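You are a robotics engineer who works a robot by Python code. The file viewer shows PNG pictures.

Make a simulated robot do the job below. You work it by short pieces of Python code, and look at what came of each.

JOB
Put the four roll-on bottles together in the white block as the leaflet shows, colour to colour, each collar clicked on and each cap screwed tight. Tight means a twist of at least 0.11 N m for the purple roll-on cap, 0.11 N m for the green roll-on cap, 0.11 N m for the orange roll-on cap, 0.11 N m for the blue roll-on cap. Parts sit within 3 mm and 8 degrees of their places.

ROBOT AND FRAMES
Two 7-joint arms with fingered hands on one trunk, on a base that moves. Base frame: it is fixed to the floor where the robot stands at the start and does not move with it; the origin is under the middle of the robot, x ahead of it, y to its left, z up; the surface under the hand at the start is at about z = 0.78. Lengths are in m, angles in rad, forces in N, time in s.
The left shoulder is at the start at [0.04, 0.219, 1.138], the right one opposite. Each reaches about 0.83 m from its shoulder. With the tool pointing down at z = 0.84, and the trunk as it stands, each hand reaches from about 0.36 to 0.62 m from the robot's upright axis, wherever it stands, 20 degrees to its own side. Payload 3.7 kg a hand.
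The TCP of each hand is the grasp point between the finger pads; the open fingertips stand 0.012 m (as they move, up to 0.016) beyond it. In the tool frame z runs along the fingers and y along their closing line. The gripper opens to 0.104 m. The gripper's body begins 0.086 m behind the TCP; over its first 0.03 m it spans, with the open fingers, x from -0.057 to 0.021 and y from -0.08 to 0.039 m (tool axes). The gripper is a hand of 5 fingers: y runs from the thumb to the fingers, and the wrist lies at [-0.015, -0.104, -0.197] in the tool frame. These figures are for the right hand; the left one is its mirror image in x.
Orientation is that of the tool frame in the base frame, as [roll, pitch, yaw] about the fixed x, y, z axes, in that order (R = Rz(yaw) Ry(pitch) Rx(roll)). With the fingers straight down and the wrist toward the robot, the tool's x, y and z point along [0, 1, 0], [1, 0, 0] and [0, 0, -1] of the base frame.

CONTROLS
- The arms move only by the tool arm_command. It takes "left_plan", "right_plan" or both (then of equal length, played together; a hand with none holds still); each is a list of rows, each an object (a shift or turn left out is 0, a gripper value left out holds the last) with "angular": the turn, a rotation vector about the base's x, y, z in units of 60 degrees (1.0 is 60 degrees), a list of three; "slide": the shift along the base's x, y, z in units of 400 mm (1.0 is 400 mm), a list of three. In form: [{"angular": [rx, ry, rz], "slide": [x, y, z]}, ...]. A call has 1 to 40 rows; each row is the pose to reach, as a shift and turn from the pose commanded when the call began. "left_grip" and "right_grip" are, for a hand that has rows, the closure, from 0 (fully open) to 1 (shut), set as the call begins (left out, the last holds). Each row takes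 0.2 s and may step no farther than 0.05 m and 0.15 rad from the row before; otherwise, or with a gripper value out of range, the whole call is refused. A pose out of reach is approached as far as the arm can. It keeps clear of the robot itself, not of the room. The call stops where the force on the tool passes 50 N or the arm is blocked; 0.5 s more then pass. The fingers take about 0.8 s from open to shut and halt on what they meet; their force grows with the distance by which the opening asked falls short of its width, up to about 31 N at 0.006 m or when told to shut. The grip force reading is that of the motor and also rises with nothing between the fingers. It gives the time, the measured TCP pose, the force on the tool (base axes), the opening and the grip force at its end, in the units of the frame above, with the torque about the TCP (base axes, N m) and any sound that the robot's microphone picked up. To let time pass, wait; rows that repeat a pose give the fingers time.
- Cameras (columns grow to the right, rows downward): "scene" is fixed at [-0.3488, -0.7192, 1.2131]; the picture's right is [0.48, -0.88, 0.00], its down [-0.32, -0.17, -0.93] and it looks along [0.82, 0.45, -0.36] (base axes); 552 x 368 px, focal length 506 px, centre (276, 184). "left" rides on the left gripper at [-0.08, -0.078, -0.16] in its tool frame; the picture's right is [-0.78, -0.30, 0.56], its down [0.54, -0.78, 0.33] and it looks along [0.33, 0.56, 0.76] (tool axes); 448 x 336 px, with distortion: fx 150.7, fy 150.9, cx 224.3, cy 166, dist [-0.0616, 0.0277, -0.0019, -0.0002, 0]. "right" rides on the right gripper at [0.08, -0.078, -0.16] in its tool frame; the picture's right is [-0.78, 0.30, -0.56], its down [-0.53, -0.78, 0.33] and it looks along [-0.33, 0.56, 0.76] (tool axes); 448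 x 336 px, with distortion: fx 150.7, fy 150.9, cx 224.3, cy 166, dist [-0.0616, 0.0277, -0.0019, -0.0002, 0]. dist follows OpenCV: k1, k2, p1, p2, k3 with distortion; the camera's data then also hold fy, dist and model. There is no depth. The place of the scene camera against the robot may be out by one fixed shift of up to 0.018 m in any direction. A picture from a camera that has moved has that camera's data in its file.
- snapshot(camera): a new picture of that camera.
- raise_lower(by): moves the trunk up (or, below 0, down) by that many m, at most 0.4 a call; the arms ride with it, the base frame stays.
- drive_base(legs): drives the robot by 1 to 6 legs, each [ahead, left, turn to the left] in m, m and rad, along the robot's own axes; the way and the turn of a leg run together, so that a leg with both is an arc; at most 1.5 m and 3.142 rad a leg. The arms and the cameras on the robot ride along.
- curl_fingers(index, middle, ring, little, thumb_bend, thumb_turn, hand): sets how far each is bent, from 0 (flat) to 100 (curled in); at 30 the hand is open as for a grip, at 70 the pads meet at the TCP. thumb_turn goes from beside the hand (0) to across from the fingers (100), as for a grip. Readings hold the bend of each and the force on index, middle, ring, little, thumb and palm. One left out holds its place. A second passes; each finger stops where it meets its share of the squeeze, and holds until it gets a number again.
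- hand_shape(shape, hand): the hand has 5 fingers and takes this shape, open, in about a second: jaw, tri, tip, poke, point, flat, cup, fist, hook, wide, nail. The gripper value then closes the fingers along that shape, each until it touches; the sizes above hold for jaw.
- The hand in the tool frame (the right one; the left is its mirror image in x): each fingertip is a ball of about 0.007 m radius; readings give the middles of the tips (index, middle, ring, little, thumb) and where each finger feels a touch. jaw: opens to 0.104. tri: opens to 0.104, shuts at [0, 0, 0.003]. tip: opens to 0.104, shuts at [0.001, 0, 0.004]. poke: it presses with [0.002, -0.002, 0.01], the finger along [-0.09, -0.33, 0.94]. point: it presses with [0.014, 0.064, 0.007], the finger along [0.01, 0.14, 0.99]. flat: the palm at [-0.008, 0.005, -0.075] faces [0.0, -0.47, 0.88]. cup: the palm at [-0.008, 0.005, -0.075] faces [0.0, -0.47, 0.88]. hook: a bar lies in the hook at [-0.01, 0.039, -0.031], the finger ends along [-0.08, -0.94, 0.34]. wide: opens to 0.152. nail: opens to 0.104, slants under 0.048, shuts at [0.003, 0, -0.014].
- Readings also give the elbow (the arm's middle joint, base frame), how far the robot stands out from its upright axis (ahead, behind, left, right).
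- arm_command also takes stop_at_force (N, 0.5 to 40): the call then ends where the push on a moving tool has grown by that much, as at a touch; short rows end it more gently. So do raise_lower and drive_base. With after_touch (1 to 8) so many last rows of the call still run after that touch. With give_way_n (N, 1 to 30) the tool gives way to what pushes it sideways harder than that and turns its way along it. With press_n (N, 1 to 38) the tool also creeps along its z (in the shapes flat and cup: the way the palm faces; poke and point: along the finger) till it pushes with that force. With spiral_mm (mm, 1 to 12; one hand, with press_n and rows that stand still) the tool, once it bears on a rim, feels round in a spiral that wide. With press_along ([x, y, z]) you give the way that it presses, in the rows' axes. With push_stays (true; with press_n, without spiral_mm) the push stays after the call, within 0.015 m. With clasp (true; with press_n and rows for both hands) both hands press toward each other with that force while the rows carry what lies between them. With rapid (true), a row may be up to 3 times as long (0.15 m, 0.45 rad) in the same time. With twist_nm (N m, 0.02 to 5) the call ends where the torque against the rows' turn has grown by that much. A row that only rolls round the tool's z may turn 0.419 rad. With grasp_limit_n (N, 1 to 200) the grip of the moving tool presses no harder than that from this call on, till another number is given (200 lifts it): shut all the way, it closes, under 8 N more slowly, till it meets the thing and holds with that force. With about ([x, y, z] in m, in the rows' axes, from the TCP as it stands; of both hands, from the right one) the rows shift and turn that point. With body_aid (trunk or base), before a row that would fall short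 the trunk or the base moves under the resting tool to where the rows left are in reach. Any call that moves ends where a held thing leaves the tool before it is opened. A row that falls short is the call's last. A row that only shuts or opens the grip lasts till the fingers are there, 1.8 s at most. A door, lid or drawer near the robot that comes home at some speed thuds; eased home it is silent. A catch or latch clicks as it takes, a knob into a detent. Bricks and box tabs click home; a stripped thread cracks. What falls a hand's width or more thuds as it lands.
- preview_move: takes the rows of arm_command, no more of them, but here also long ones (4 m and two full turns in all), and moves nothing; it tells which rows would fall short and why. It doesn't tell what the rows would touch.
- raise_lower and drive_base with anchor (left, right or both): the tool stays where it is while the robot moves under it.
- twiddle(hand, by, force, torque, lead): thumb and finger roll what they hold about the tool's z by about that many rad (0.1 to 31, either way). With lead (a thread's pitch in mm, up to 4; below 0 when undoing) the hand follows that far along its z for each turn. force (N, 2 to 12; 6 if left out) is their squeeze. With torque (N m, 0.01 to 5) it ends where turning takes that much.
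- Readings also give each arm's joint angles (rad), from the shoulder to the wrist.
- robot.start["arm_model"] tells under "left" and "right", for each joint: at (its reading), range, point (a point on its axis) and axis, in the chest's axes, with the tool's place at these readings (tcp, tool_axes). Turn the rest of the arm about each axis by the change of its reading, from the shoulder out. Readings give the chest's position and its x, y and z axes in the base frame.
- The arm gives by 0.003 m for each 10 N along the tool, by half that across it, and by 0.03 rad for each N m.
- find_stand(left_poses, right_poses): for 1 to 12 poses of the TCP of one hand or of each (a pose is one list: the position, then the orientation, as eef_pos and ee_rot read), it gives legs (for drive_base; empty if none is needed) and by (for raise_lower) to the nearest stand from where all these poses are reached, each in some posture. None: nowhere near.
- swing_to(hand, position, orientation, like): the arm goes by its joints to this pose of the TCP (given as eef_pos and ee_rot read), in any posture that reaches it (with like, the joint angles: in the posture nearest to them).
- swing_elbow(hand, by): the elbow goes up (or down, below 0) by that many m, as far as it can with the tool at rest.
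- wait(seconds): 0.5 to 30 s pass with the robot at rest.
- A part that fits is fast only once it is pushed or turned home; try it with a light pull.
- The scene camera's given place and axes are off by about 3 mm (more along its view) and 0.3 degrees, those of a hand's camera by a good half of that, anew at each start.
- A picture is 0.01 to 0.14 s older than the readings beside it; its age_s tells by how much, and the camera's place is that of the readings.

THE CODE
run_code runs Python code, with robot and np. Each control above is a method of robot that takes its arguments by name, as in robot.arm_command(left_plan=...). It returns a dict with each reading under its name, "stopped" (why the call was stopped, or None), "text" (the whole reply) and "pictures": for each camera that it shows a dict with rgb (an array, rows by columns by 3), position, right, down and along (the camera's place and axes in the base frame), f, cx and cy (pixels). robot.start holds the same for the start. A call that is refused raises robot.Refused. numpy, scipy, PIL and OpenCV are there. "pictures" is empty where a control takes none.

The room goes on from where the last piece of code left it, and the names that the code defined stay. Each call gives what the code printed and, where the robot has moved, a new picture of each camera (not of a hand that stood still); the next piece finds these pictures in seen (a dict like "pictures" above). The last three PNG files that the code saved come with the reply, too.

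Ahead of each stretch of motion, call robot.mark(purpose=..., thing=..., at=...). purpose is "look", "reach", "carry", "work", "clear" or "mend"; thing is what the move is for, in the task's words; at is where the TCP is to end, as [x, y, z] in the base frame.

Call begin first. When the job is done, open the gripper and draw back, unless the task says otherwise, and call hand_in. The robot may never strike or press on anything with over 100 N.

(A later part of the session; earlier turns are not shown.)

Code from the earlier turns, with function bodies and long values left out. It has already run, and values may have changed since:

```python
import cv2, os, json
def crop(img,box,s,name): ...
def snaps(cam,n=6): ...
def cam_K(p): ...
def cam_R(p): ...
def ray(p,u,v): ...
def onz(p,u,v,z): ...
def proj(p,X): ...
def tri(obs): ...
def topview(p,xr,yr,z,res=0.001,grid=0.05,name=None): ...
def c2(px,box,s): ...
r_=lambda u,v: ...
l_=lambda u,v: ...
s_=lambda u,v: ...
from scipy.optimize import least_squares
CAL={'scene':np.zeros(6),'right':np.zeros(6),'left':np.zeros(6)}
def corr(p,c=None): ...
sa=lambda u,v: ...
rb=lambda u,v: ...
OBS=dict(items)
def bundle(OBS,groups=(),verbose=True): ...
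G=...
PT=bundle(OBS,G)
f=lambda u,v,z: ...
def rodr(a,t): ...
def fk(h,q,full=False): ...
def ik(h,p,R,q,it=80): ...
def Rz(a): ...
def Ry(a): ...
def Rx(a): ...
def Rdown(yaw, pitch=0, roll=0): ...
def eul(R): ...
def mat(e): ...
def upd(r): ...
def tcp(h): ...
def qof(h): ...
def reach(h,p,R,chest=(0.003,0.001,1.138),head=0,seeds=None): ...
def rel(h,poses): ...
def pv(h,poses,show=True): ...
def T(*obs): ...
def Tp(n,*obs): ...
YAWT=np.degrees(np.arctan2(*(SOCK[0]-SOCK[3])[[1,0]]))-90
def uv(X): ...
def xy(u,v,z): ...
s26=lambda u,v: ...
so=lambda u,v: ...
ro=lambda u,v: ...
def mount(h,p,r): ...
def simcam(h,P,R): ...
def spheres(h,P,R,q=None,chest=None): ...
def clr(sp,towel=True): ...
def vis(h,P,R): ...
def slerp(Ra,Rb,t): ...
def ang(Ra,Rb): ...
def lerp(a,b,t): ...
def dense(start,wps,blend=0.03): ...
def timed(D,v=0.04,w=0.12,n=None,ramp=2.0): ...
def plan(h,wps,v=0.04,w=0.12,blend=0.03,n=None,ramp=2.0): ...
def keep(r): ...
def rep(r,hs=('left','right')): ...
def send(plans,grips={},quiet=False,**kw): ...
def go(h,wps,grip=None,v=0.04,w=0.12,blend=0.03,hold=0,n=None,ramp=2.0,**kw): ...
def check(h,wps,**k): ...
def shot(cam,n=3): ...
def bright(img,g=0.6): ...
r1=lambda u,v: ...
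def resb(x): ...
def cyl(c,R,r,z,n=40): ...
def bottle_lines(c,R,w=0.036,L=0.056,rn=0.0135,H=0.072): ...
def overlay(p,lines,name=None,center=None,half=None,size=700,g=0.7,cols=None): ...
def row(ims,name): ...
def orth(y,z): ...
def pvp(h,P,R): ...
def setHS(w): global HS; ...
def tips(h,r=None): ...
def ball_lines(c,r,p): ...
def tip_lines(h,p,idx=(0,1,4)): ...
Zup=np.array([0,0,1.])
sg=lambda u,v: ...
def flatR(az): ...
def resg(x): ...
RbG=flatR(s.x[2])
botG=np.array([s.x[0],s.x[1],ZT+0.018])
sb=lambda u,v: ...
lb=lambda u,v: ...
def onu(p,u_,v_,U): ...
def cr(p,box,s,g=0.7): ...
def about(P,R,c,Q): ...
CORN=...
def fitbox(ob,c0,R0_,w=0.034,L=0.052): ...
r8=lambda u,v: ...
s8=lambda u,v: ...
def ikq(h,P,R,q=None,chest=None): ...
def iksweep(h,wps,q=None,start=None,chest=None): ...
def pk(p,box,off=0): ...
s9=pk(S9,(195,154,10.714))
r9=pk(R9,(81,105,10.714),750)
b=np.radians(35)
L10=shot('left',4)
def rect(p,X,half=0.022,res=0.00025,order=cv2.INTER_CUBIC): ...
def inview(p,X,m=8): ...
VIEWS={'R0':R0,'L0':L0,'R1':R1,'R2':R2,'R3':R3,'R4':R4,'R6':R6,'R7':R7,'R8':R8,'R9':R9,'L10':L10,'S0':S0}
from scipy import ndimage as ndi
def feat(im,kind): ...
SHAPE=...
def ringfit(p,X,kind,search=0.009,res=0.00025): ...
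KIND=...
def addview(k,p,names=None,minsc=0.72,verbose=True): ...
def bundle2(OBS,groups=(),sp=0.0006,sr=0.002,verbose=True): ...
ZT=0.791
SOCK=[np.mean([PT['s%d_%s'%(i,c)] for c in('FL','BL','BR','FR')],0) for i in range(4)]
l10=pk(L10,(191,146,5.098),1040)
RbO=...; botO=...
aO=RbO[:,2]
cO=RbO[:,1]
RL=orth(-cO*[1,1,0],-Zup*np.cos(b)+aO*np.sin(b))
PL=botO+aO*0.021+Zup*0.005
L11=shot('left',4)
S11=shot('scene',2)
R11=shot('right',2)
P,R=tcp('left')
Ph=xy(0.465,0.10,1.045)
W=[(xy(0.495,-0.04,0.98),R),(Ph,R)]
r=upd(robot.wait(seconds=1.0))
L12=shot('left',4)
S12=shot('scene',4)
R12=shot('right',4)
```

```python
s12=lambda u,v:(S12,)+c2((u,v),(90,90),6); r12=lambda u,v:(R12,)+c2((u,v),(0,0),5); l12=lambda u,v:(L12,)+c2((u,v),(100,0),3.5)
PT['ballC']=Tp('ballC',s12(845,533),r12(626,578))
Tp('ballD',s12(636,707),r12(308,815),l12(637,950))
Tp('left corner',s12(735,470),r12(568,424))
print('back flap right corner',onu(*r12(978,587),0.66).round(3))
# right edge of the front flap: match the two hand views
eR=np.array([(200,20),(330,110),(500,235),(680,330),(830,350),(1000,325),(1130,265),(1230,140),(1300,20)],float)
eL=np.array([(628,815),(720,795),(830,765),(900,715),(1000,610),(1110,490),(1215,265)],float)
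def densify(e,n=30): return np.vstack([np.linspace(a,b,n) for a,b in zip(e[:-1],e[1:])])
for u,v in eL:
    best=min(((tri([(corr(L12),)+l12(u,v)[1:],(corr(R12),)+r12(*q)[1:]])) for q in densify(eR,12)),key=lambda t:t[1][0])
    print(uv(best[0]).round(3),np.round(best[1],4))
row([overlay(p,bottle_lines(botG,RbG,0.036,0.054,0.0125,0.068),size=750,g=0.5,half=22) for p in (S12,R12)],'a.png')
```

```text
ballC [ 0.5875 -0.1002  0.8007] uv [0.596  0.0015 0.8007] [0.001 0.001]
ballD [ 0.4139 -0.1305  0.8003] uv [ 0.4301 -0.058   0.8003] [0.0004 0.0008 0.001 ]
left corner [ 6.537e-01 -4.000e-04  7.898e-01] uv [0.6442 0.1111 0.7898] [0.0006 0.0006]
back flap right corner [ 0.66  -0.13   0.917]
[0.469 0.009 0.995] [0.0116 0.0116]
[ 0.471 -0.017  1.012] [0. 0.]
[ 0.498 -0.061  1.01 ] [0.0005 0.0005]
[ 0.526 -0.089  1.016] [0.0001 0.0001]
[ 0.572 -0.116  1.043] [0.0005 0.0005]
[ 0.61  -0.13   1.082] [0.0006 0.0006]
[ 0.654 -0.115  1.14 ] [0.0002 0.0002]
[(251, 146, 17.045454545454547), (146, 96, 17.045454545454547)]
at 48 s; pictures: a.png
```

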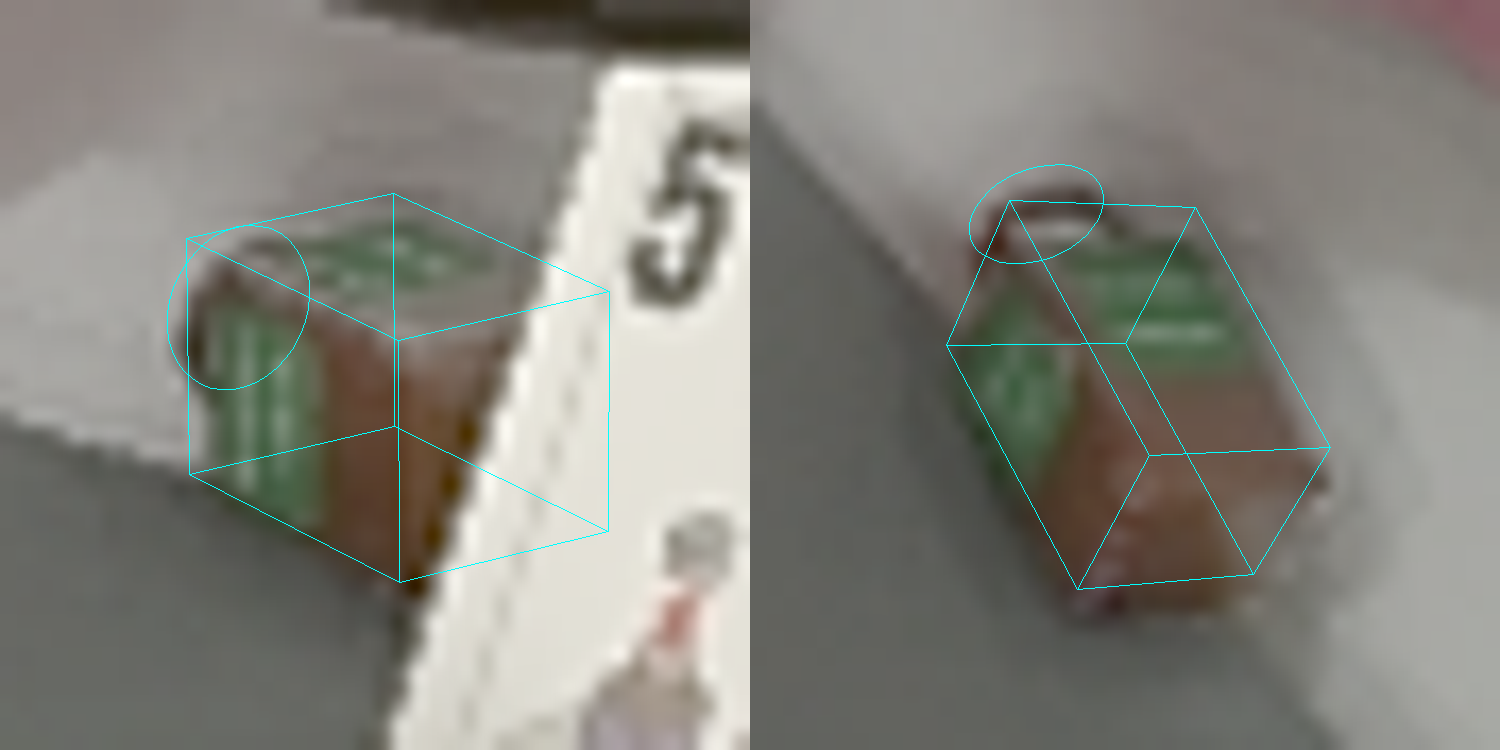

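```python
a12=pk(S12,(251,146,17.045)); b12=pk(R12,(146,96,17.045),750)
botG,RbG=fitbox([('sDL',a12(208,480)),('bDL',a12(412,598)),('sTL',a12(215,270)),('bTL',a12(412,365)),('sTR',a12(395,222)),
('sDL',b12(945,362)),('bDL',b12(1075,620)),('bTL',b12(1150,495)),('bTR',b12(1332,487)),('bDR',b12(1240,605)),('sTR',b12(1190,238)),('sTL',b12(1010,240))],botG,RbG,w=0.035,L=0.052)
print(uv(botG).round(4),RbG.round(3),np.degrees(np.arctan2(RbG[1,2],RbG[0,2]))-YAWT)
for n,(a,b_,c) in CORN.items(): print(n,uv(botG+RbG@[a*0.018,b_*0.018,c*0.053]).round(4))
Rc=corr(R12)
for u,v in ((560,330),(700,480),(900,700)): print('mat edge',uv(onz(Rc,*r12(u,v)[1:],ZT)).round(4))
Rd=Rdown(YAWT-6,33,0)
tipy=0.030
tipc=botG+RbG@[0.018,0.018,0.016]+[0,0,0.007]
Pd=tipc-Rd@[0,tipy,0.004]; print(uv(Pd),'thumb',uv(Pd+Rd@[0,-tipy,0.003]))
W=[(xy(0.44,-0.12,0.885),Rdown(YAWT+5,36,0)),(Pd+xy(-0.05,0,0.035),Rd)]
setHS(0.046)
check('right',W+[(Pd+[0,0,0.01],Rd),(Pd,Rd)])
q,e=iksweep('right',W+[(Pd,Rd)]); print([uv(c).round(3).tolist() for c,r_ in spheres('right',Pd,Rd,q)])
for P_,R_ in plan('right',W): print(uv(P_).round(3),clr(spheres('right',P_,R_),towel=False))
```

```text
res [-0.7  0.5 -0.3  0.3 -0.8 -0.6  0.1  0.2  0.4 -0.2  0.1  0.8  0.1 -0.1
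  0.2 -0.1 -0.3 -0.3  0.3 -0.3  0.2  0.3  0.3  0.   0.   0.   0. ]
[ 0.682  -0.0832  0.8092] [[ 0.002  0.901  0.433]
 [-0.037 -0.433  0.901]
 [ 0.999 -0.018  0.032]] 74.15244126718477
bTL [ 0.6648 -0.079   0.8275]
bTR [ 0.6995 -0.0888  0.8269]
bDR [ 0.6991 -0.0875  0.7909]
bDL [ 0.6645 -0.0777  0.7916]
sTL [ 0.6793 -0.028   0.8292]
sTR [ 0.7139 -0.0378  0.8286]
sDL [ 0.679  -0.0267  0.7933]
sDR [ 0.7136 -0.0366  0.7926]
mat edge [0.6868 0.1786 0.791 ]
mat edge [0.6891 0.0608 0.791 ]
mat edge [ 0.6894 -0.1194  0.791 ]
[ 0.67662833 -0.07055087  0.82142611] thumb [ 0.65323101 -0.06809172  0.80257092]
14 rows; right hand would fall short: row 4, 5, 6, 7, 8, 9, 10, 11, 12, 13, 14 (row 4: joint 4, 5 at its end (1 is at the shoulder); short by 0.012 m and 0.035 rad; another posture of the arm reaches the last pose; with body_aid the robot looks for a place from which the rows are in reach)
  worst clearance (np.float64(-0.027526768576390304), 'table', 16) q end [ 0.31 -0.29  0.39  1.5  -2.83  0.64 -2.97]
[[0.704, -0.064, 0.835], [0.702, -0.082, 0.835], [0.641, -0.102, 0.862], [0.653, -0.068, 0.803], [0.693, -0.067, 0.879], [0.691, -0.084, 0.879], [0.622, -0.065, 0.833], [0.669, -0.11, 0.873], [0.651, -0.068, 0.906], [0.648, -0.104, 0.906], [0.593, -0.062, 0.868], [0.599, -0.077, 0.903], [0.54, -0.071, 0.912], [0.482, -0.065, 0.93], [0.533, 0.025, 0.913], [0.529, -0.015, 0.913], [0.166, -0.132, 0.844], [0.225, -0.136, 0.848], [0.283, -0.141, 0.851], [0.342, -0.145, 0.855], [0.4, -0.149, 0.859], [0.459, -0.153, 0.862]]
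[ 0.486 -0.266  0.992] (np.float64(0.07067627513348347), 'leaf', 1)
[ 0.479 -0.243  0.975] (np.float64(0.06996070676092657), 'leaf', 1)
[ 0.47  -0.214  0.953] (np.float64(0.06922748929336585), 'leaf', 1)
[ 0.46  -0.184  0.932] (np.float64(0.06871758229464228), 'leaf', 1)
[ 0.451 -0.154  0.91 ] (np.float64(0.07301248768300253), 'leaf', 1)
[ 0.449 -0.124  0.888] (np.float64(0.06945157638482248), 'table', 3)
[ 0.481 -0.109  0.879] (np.float64(0.05966770565003699), 'table', 3)
[ 0.518 -0.099  0.873] (np.float64(0.05140388498841114), 'leaf', 7)
[ 0.554 -0.09   0.867] (np.float64(0.04239533392634198), 'leaf', 7)
[ 0.591 -0.08   0.862] (np.float64(0.04366195229113746), 'table', 3)
[ 0.618 -0.073  0.858] (np.float64(0.03970268489091578), 'table', 3)
[ 0.627 -0.071  0.856] (np.float64(0.038409594674302945), 'table', 3)
at 48 s; pictures: scene
```

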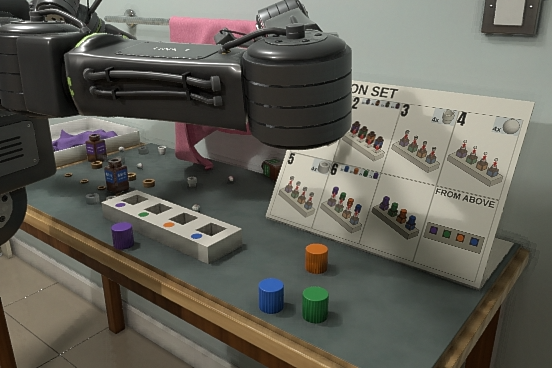

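```python
def trial(h,W):
    ps=plan(h,W); r=robot.preview_move(**{h+'_plan':rel(h,ps)}); q=qof(h); worst=(9,)
    for P,R in ps:
        q,e=ikq(h,P,R,q); c=clr(spheres(h,P,R,q),towel=False)
        if c[0]<worst[0]: worst=c
    print(len(ps),r['text'].split('\n')[0][:200],'| q',q.round(2),round(e,4),np.round(worst[0],3),worst[1:])
for mid,a in (((0.47,-0.13,0.90),(5,12,0)),((0.48,-0.12,0.89),(-10,15,0)),((0.48,-0.12,0.89),(-20,15,0))):
  for Rd_ in (Rd,Rdown(YAWT-15,33,0),Rdown(YAWT-12,33,8)):
    trial('right',[(xy(*mid),Rdown(YAWT+a[0],a[1],a[2])),(Pd+xy(-0.05,0,0.035),Rd_),(Pd+[0,0,0.01],Rd_),(Pd,Rd_),(Pd+xy(-0.15,-0.03,0),Rd_)])
```

```text
16 right hand would fall short: row 13, 14, 15, 16 (row 13: joint 3, 5 at its end (1 is at the shoulder); short by 0.011 m and 0.017 rad; another posture of the arm reaches the last pose; with body_aid t | q [ 1.73  0.33 -2.54  2.04 -2.83  1.61 -0.6 ] 0.0206 0.003 ('table', 3)
16 every row is in reach | q [ 1.62  0.37 -2.43  2.   -2.83  1.73 -0.63] 0.0 0.003 ('table', 3)
16 right hand would fall short: row 16 (row 16: joint 3, 5 at its end (1 is at the shoulder); short by 0.011 m and 0.017 rad; another posture of the arm reaches the last pose; with body_aid the robot loo | q [ 1.7   0.33 -2.54  2.04 -2.83  1.65 -0.43] 0.013 0.004 ('table', 3)
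16 right hand would fall short: row 13, 14, 15, 16 (row 13: joint 3, 5 at its end (1 is at the shoulder); short by 0.011 m and 0.017 rad; another posture of the arm reaches the last pose; with body_aid t | q [ 1.73  0.33 -2.54  2.04 -2.83  1.61 -0.6 ] 0.0206 0.003 ('table', 3)
16 every row is in reach | q [ 1.62  0.37 -2.43  2.   -2.83  1.73 -0.63] 0.0 0.003 ('table', 3)
16 right hand would fall short: row 16 (row 16: joint 3, 5 at its end (1 is at the shoulder); short by 0.011 m and 0.017 rad; another posture of the arm reaches the last pose; with body_aid the robot loo | q [ 1.7   0.33 -2.54  2.04 -2.83  1.65 -0.43] 0.013 0.004 ('table', 3)
17 right hand would fall short: row 15, 16, 17 (row 15: joint 3, 5 at its end (1 is at the shoulder); short by 0.041 m and 0.017 rad; another posture of the arm reaches the last pose; with body_aid the r | q [ 1.73  0.33 -2.54  2.04 -2.83  1.61 -0.6 ] 0.0206 0.003 ('table', 3)
17 every row is in reach | q [ 1.62  0.37 -2.43  2.   -2.83  1.73 -0.63] 0.0 0.003 ('table', 3)
17 right hand would fall short: row 17 (row 17: joint 3, 5 at its end (1 is at the shoulder); short by 0.01 m and 0.017 rad; another posture of the arm reaches the last pose; with body_aid the robot look | q [ 1.7   0.33 -2.54  2.04 -2.83  1.65 -0.43] 0.013 0.004 ('table', 3)
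at 48 s; pictures: scene
```

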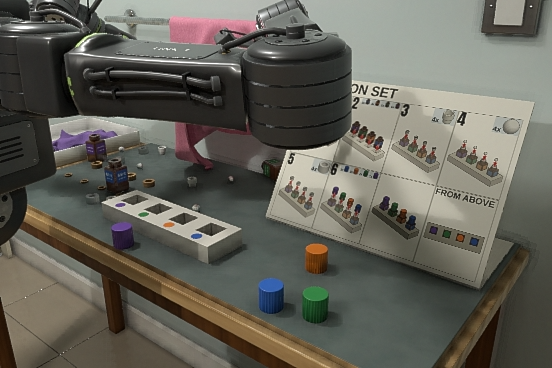

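```python
Rd=Rdown(YAWT-15,33,0)
Pd=tipc-Rd@[0,tipy,0.004]
W=[(xy(0.48,-0.12,0.89),Rdown(YAWT-10,15,0)),(Pd+xy(-0.035,0,0.04),Rd)]
trial('right',W)
robot.mark(purpose='reach',thing='green bottle',at=Pd.tolist())
r=go('right',W,grip=0.56,v=0.035,hold=2)
print(r['right_fingertips'],r['right_elbow'])
R13=shot('right',5);S13=shot('scene',2);L13=shot('left',2)
row([overlay(p,bottle_lines(botG,RbG,0.036,0.053,0.0125,0.068)+tip_lines('right',p),size=750,g=0.5) for p in (S13,R13)],'a.png')
cr(R13,(60,40,380,300),4,0.55).save('b.png')
```

```text
11 every row is in reach | q [ 1.57  0.41 -2.14  1.63 -2.83  1.46 -1.01] 0.0 0.04 ('leaf', 7)
t 52.3 stopped: None
  right pos [0.6196, -0.1738, 0.8637] rot [2.565, 0.0, 1.138] F [0.02, 0.15, -0.36] T [-0.01, -0.02, -0.02] w 0.0454 gf 0.0 ff [0.0, 0.0, 0.1, 0.0, 0.0, 0.0] q [1.55, 0.43, -2.11, 1.66, -2.86, 1.49, -1.03]
  > left_touch: [[-0.0069, 0.0173, 0.0037], [0.0082, 0.0174, 0.0028], -, -, [-0.0001, -0.0196, 0.0024]]
  > right joints allow a turn about the tool's z of: [5.236, -0.349]
[[0.0087, 0.0301, 0.0038], [-0.0088, 0.0305, 0.005], [-0.0247, -0.0078, -0.0561], [-0.0357, -0.0077, -0.0607], [0.0, -0.0302, 0.0035]] [0.3347, -0.3336, 1.1244]
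[(240, 133, 12.931034482758621), (146, 140, 6.8807339449541285)]
at 52 s; pictures: scene, right, a.png, b.png
```

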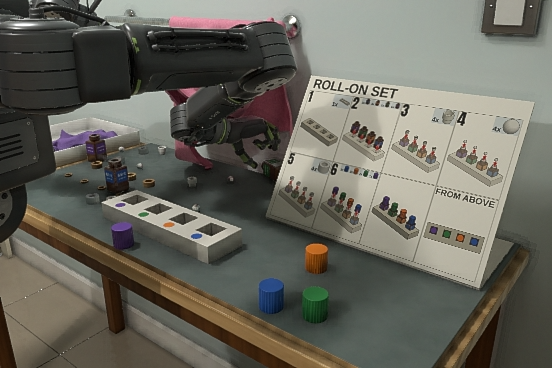

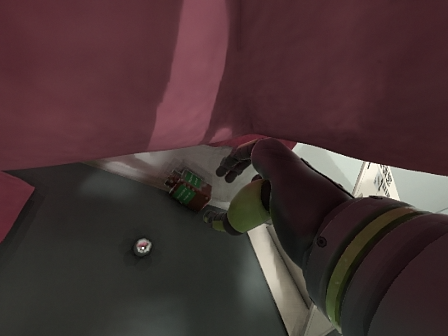

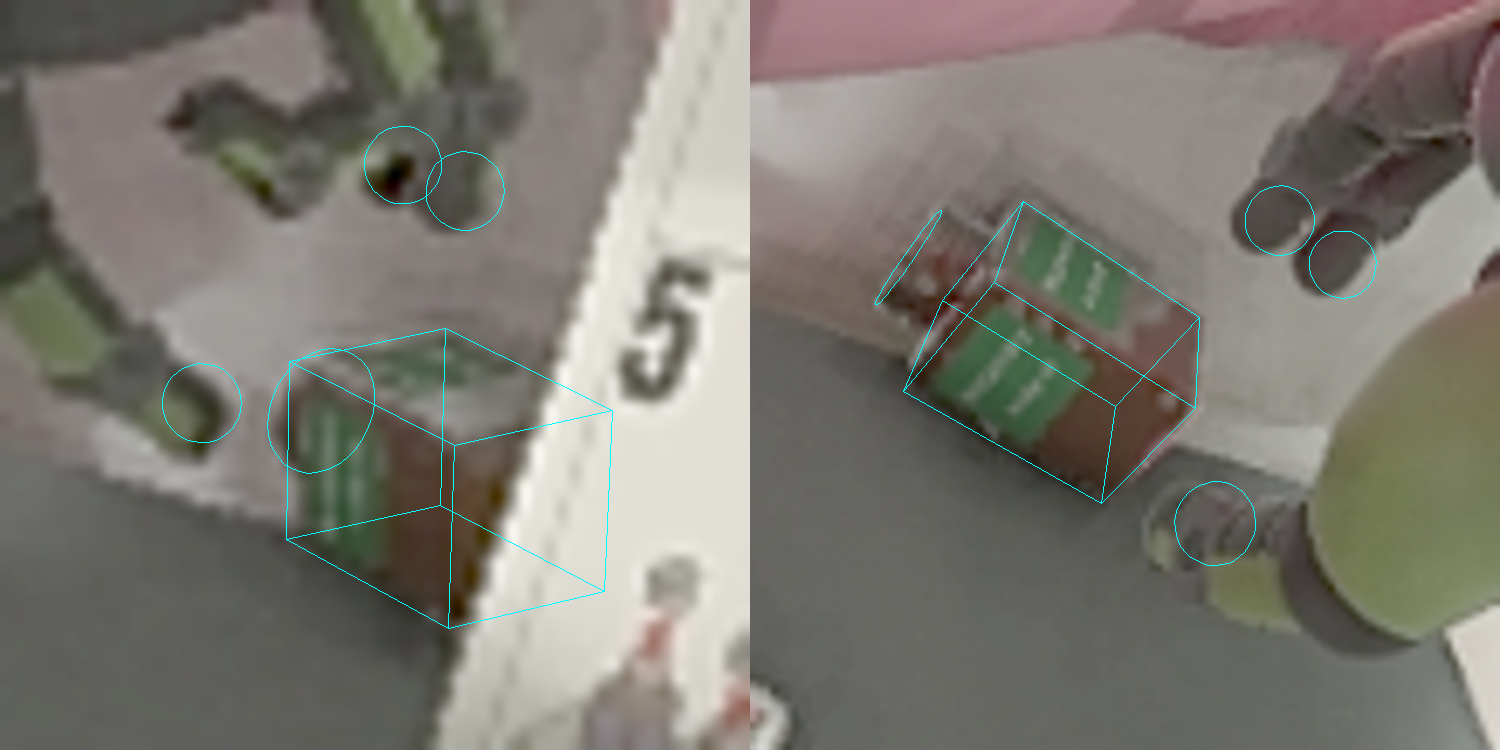

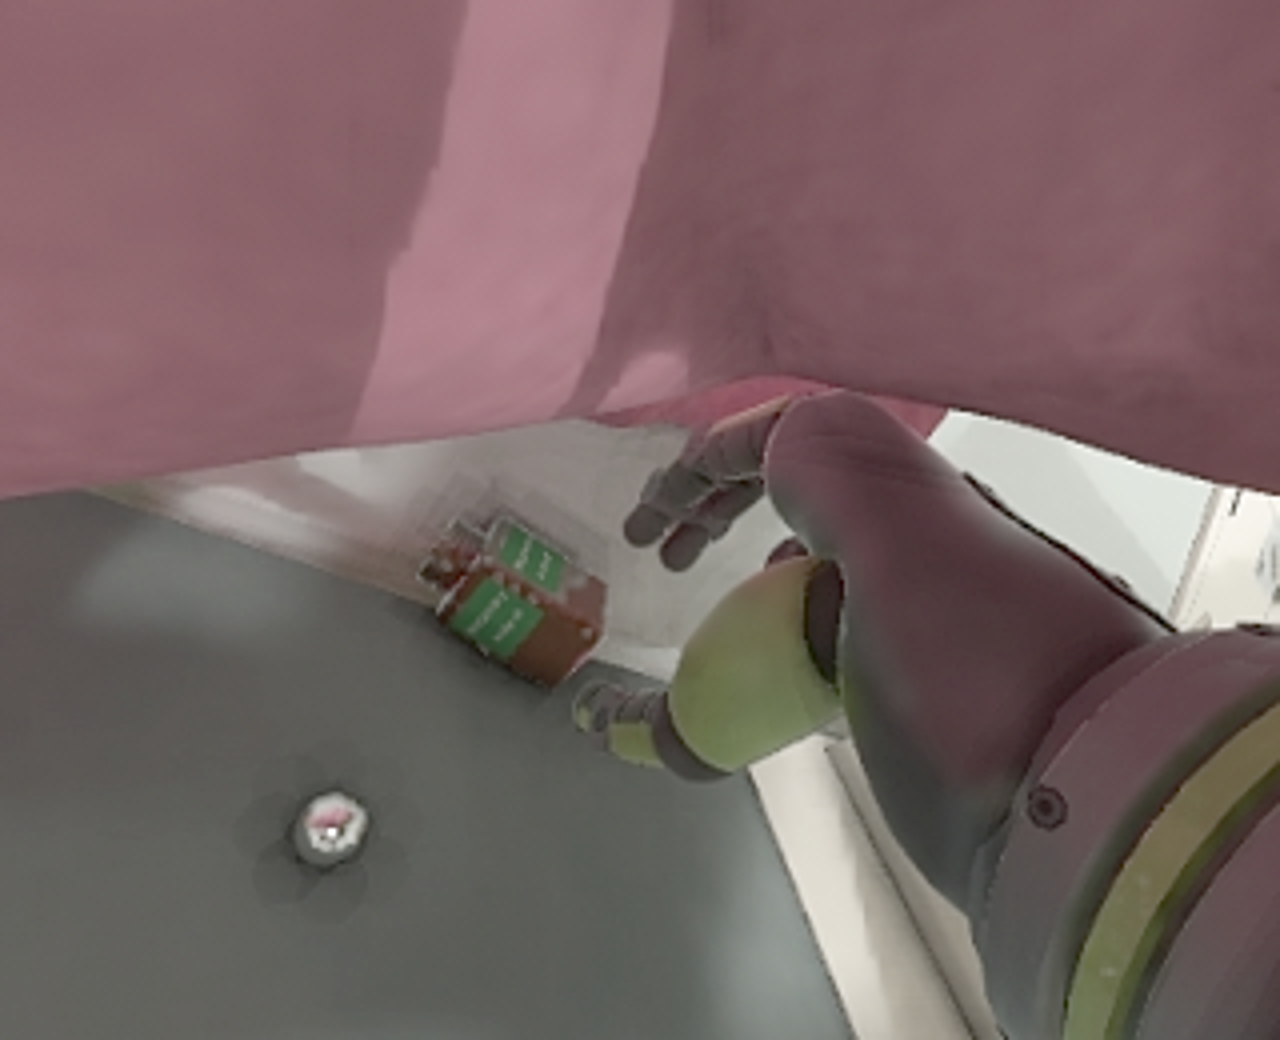

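```python
Rd=Rdown(YAWT-16,29,0)
tipc=botG+RbG@[0.018,0.017,0.017]+[0,0,0.007]
Pd=tipc-Rd@[0,0.0303,0.005]
W=[(Pd+[0,0,0.014],Rd),(Pd-[0,0,0.006],Rd)]
trial('right',W)
r=go('right',W,v=0.012,blend=0.008,stop_at_force=1.8)
print(np.round([uv(t) for t in tips('right')],4),uv(tipc))
R14=shot('right',4);S14=shot('scene',2)
row([overlay(p,bottle_lines(botG,RbG,0.036,0.053,0.0125,0.068)+tip_lines('right',p),size=750,g=0.5) for p in (S14,R14)],'a.png')
```

```text
4 every row is in reach | q [ 1.48  0.35 -2.12  1.39 -2.8   1.3  -1.05] 0.0001 0.002 ('table', 3)
t 55.4 stopped: stopped in row 8 (right hand): the force on the tool changed by as much as was asked; the commanded pose now lies on the row's line, as far along as the tool got
  right pos [0.6512, -0.1763, 0.8261] rot [2.629, 0.002, 1.125] F [0.0, 0.9, 1.5] T [-0.05, -0.03, 0.01] w 0.0465 gf 0.0 ff [0.0, 1.2, 0.0, 0.0, 0.0, 0.0] q [1.48, 0.37, -2.09, 1.43, -2.82, 1.32, -1.06]
  > left_touch: [[-0.0072, 0.0172, 0.0041], [0.0099, 0.0177, 0.0033], -, -, [0.0007, -0.0202, 0.0024]]
  > right_touch: [-, [-0.0082, 0.029, 0.0121], -, -, -]
  > right joints allow a turn about the tool's z of: [1.571, -0.524]
  > stopped in row 8 (right hand): the force on the tool changed by as much as was asked; the commanded pose now lies on the row's line, as far along as the tool got
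[[ 0.7011 -0.0619  0.8375]
 [ 0.6961 -0.0788  0.8374]
 [ 0.632  -0.077   0.8712]
 [ 0.627  -0.087   0.8753]
 [ 0.648  -0.056   0.8082]] [ 0.70312819 -0.07217456  0.83446054]
[(253, 148, 18.75), (163, 149, 8.620689655172415)]
at 56 s; pictures: scene, right, a.png
```

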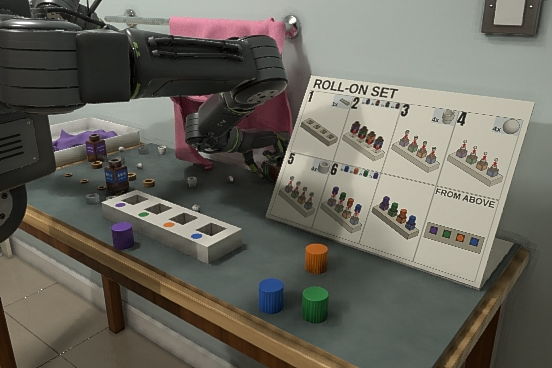

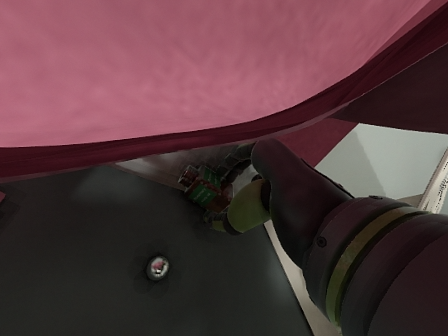

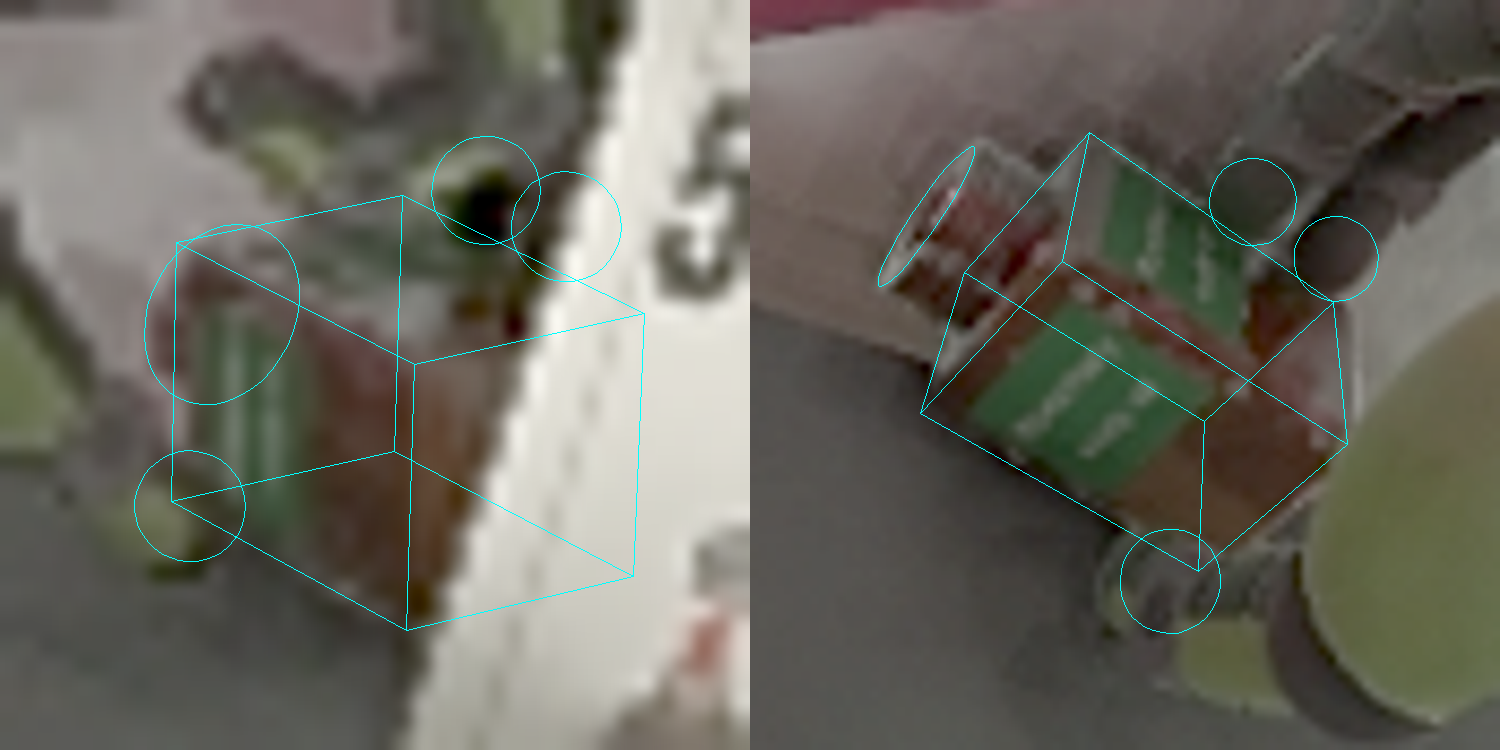

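```python
P,R=tcp('right'); back=Rz(YAWT-8)@np.array([-1.,0,0])
robot.mark(purpose='work',thing='green bottle',at=(P+0.035*back).tolist())
r=go('right',[(P+0.035*back,R)],v=0.007,press_n=2.0,press_along=[0,0,-1])
R15=shot('right',4);S15=shot('scene',2)
row([overlay(p,bottle_lines(botG+0.035*back,RbG,0.036,0.053,0.0125,0.068)+tip_lines('right',p),size=750,g=0.5) for p in (S15,R15)],'a.png')
```

```text
t 57.4 stopped: None
  right pos [0.6172, -0.1652, 0.8272] rot [2.627, 0.002, 1.125] F [-0.2, 0.4, 2.3] T [-0.07, -0.1, -0.01] w 0.0463 gf 0.0 ff [0.1, 2.6, 0.0, 0.0, 0.0, 0.0] q [1.49, 0.39, -2.1, 1.57, -2.83, 1.44, -1.02]
  > left_touch: [[-0.0092, 0.0172, 0.0036], [0.0094, 0.0183, 0.0031], -, -, [-0.0001, -0.0197, 0.0024]]
  > right_touch: [-, [-0.0101, 0.0269, 0.011], -, -, -]
  > right joints allow a turn about the tool's z of: [5.236, -0.524]
[(241, 150, 17.857142857142858), (164, 149, 8.620689655172415)]
at 57 s; pictures: scene, right, a.png
```

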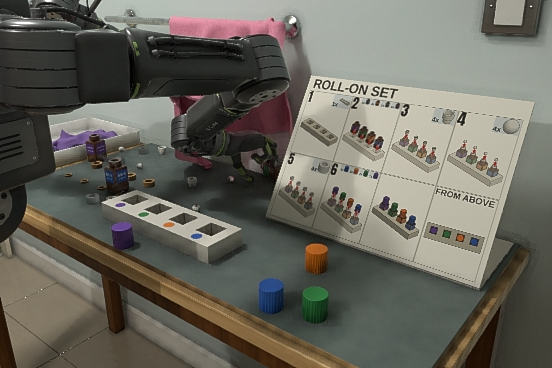

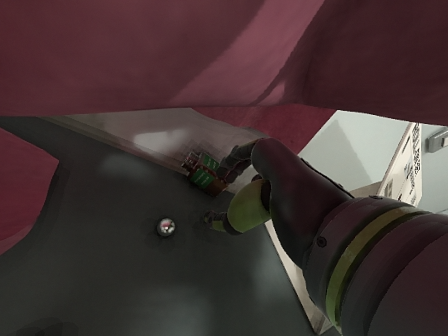

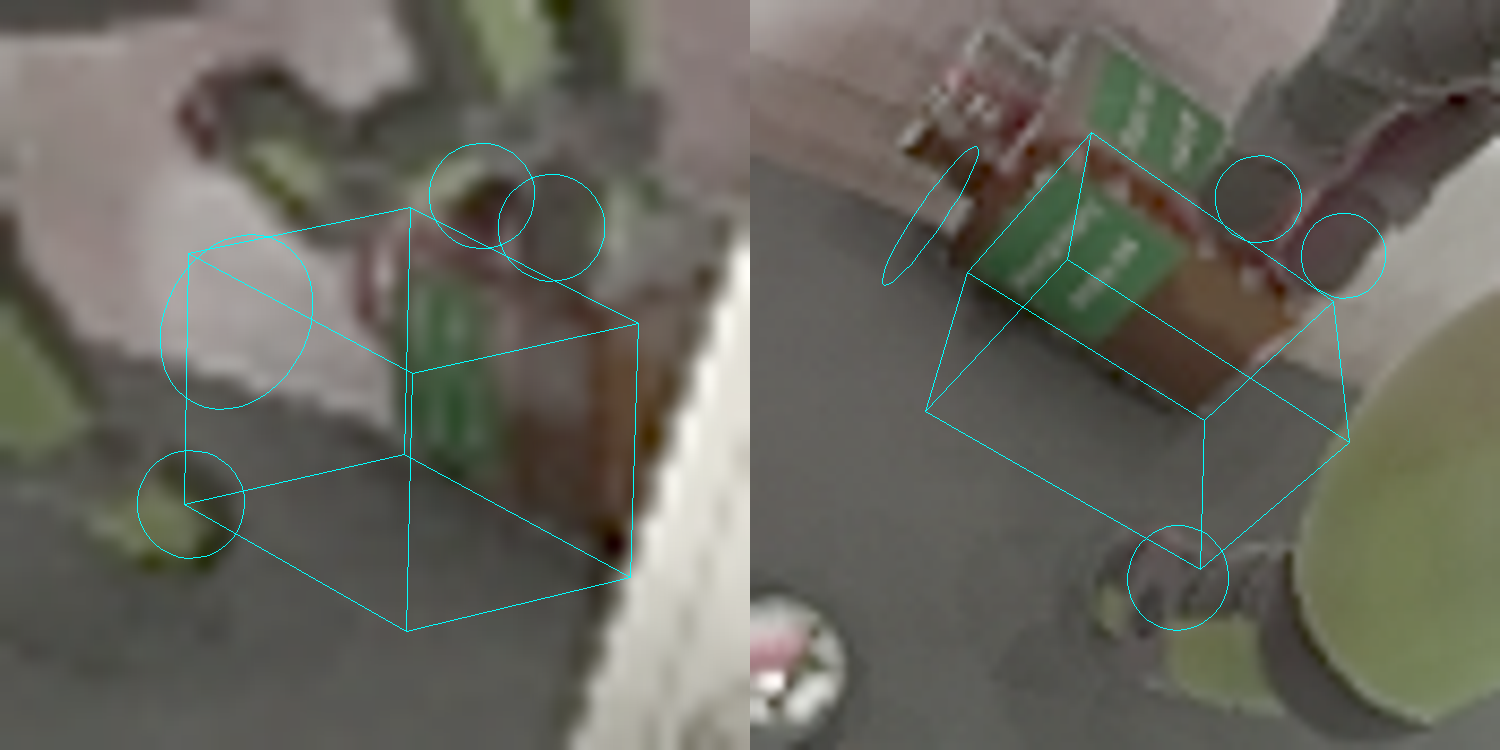

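```python
row([overlay(p,bottle_lines(botG,RbG,0.036,0.053,0.0125,0.068),size=750,g=0.5) for p in (S15,R15)],'b.png')
P,R=tcp('right')
Rd=Rdown(YAWT-10,32,0)
tipc=xy(0.712,-0.0755,0.843)
Pd=tipc-Rd@[0,0.0303,0.005]
W=[(P+[0,0,0.007],R),(Pd+xy(-0.012,0,0),Rd),(Pd+xy(0.008,0,0),Rd)]
trial('right',W)
robot.mark(purpose='mend',thing='green bottle',at=Pd.tolist())
r=go('right',W,v=0.012,blend=0.005,stop_at_force=3.5)
print(np.round([uv(t) for t in tips('right')],4))
R16=shot('right',4);S16=shot('scene',2)
row([overlay(p,bottle_lines(botG,RbG,0.036,0.053,0.0125,0.068)+tip_lines('right',p),size=750,g=0.5) for p in (S16,R16)],'a.png')
```

```text
[(254, 150, 19.23076923076923), (170, 138, 10.56338028169014)]
4 every row is in reach | q [ 1.59  0.34 -2.31  1.41 -2.83  1.16 -0.93] 0.0001 -0.009 ('wall', 0)
t 60.4 stopped: stopped in row 7 (right hand): the force on the tool changed by as much as was asked; the commanded pose now lies on the row's line, as far along as the tool got
  right pos [0.6589, -0.185, 0.8297] rot [2.591, 0.001, 1.219] F [-1.4, 0.6, -0.4] T [-0.04, -0.03, -0.03] w 0.0457 gf 0.1 ff [0.0, 1.4, 0.1, 0.0, 0.0, 0.1] q [1.57, 0.38, -2.25, 1.47, -2.86, 1.22, -0.96]
  > left_touch: [[-0.0092, 0.017, 0.0038], [0.0082, 0.0177, 0.0031], -, -, [0.0002, -0.0196, 0.0031]]
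  > right_touch: [-, [-0.0074, 0.0481, -0.0038], -, -, -]
  > right joints allow a turn about the tool's z of: [1.92, -0.175]
  > stopped in row 7 (right hand): the force on the tool changed by as much as was asked; the commanded pose now lies on the row's line, as far along as the tool got
[[ 0.7096 -0.0663  0.8422]
 [ 0.7058 -0.0835  0.841 ]
 [ 0.641  -0.0877  0.8735]
 [ 0.6367 -0.0981  0.8774]
 [ 0.6573 -0.0656  0.8109]]
[(253, 145, 17.045454545454547), (156, 147, 7.894736842105263)]
at 60 s; pictures: scene, right, b.png, a.png
```

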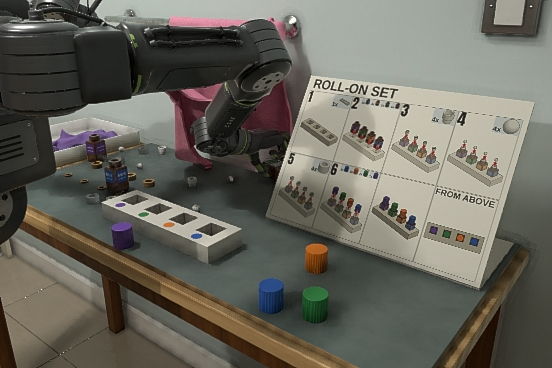

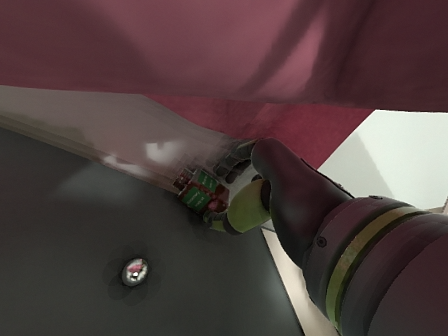

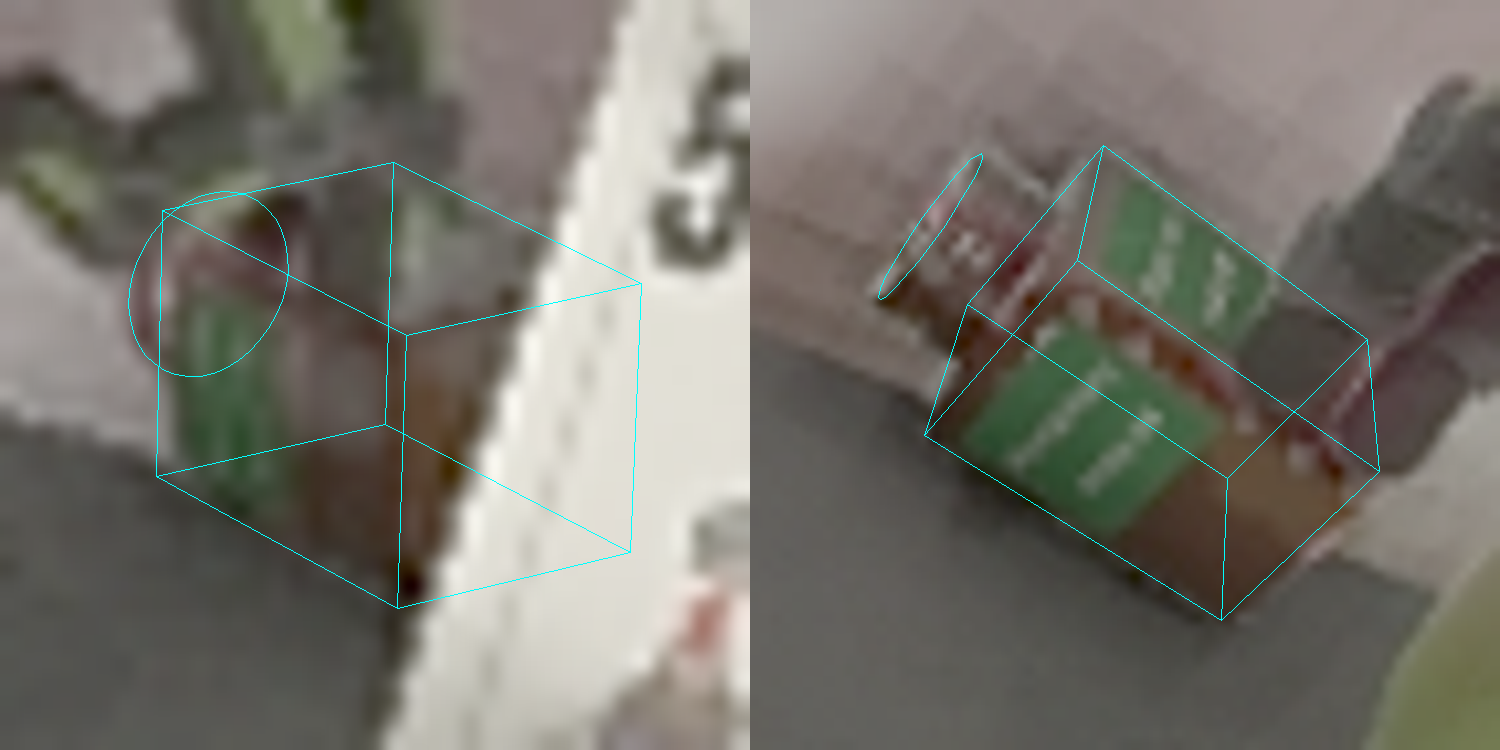

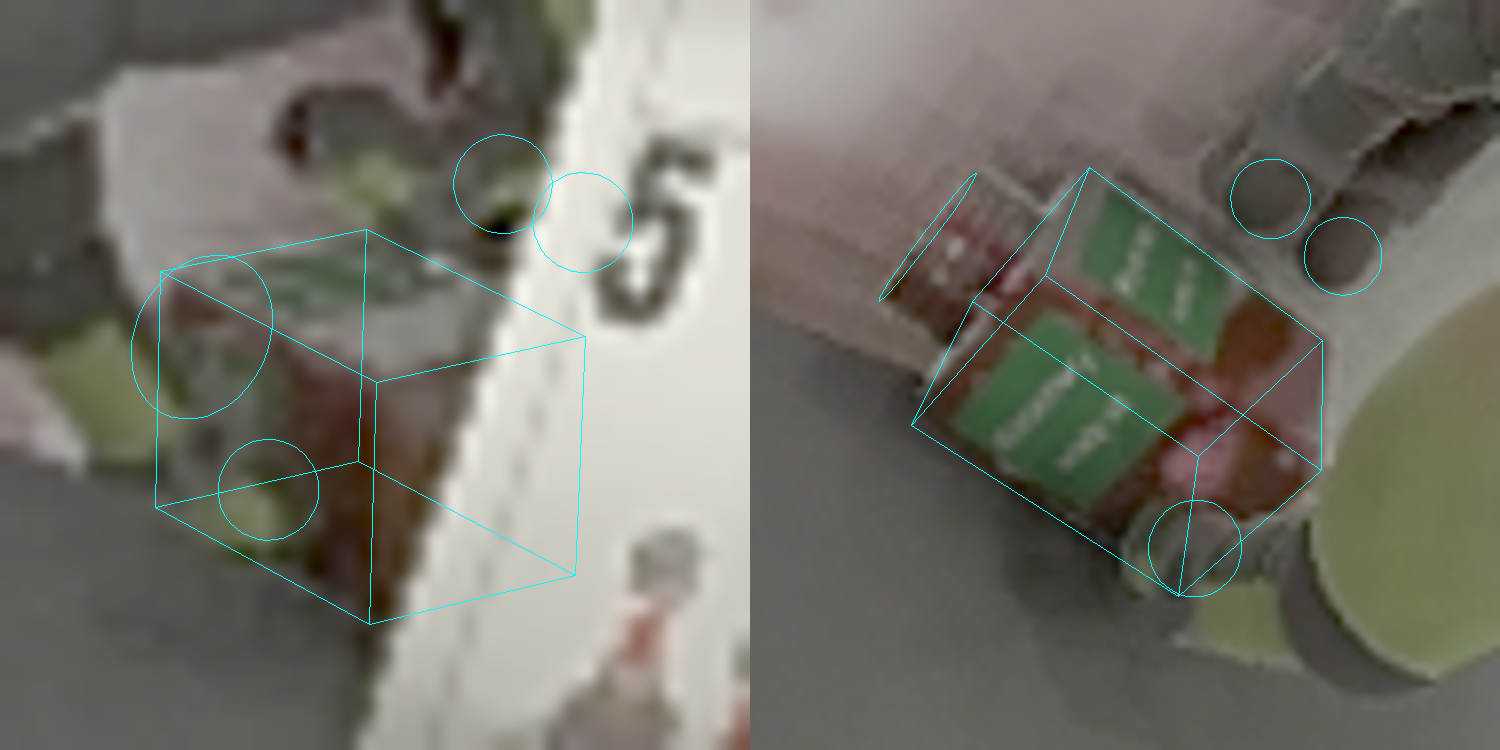

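```python
P,R=tcp('right'); c=P+R@[0,0.0303,0.005]
Rd=Rdown(YAWT-11,28,0)
P1=c+xy(-0.0012,0.001,-0.012)-Rd@[0,0.0303,0.005]
print('thumb',uv(P1+Rd@[0,-0.0303,0.003]))
r=go('right',[(P1,Rd)],v=0.005,w=0.03,stop_at_force=4)
print(np.round([uv(t) for t in tips('right')],4))
r=send({'right':[tcp('right')]},{'right':1.0},grasp_limit_n=10)
print(np.round([uv(t) for t in tips('right')],4))
R17=shot('right',4);S17=shot('scene',2)
row([overlay(p,bottle_lines(botG,RbG,0.036,0.053,0.0125,0.068)+tip_lines('right',p),size=750,g=0.5) for p in (S17,R17)],'a.png')
```

```text
thumb [ 0.65413303 -0.06360306  0.80260757]
t 61.8 stopped: stopped in row 5 (right hand): the force on the tool changed by as much as was asked; the commanded pose now lies on the row's line, as far along as the tool got
  right pos [0.6583, -0.185, 0.8251] rot [2.631, -0.001, 1.209] F [-3.1, -0.3, 0.5] T [-0.02, -0.14, -0.05] w 0.0461 gf 0.0 ff [0.4, 4.4, 0.0, 0.1, 0.0, 0.0] q [1.57, 0.38, -2.24, 1.45, -2.81, 1.19, -0.99]
  > left_touch: [[-0.0091, 0.0172, 0.0035], [0.0094, 0.019, 0.0031], -, -, [0.0001, -0.0199, 0.0025]]
  > right_touch: [[0.009, 0.0255, 0.0081], [-0.0069, 0.0483, -0.004], -, -, -]
  > right joints allow a turn about the tool's z of: [1.745, -0.175]
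  > stopped in row 5 (right hand): the force on the tool changed by as much as was asked; the commanded pose now lies on the row's line, as far along as the tool got
[[ 0.7095 -0.0668  0.8365]
 [ 0.7051 -0.0827  0.8353]
 [ 0.6419 -0.0878  0.8702]
 [ 0.6377 -0.0982  0.8743]
 [ 0.656  -0.0653  0.8073]]
t 63.0 stopped: None
  right pos [0.6587, -0.1845, 0.8253] rot [2.643, 0.001, 1.206] F [-1.99, -0.73, 1.66] T [-0.02, -0.03, -0.04] w 0.0375 gf 4.8 ff [1.7, 3.4, 0.0, 0.0, 3.3, 0.1] q [1.57, 0.38, -2.23, 1.44, -2.79, 1.18, -1.0]
  > left_touch: [[-0.0073, 0.0161, 0.0046], [0.0095, 0.0173, 0.0032], -, -, [-0.0005, -0.0209, 0.0036]]
  > right_touch: [[0.0086, 0.0235, 0.0081], [-0.0092, 0.0222, 0.0066], -, -, [-0.0011, -0.0197, 0.0056]]
  > right joints allow a turn about the tool's z of: [1.745, -0.175]
[[ 0.7087 -0.0661  0.8352]
 [ 0.7033 -0.0827  0.8345]
 [ 0.642  -0.0873  0.874 ]
 [ 0.6363 -0.0987  0.8787]
 [ 0.6605 -0.0661  0.8105]]
[(253, 147, 17.857142857142858), (159, 147, 8.241758241758241)]
at 63 s; pictures: scene, right, a.png
```

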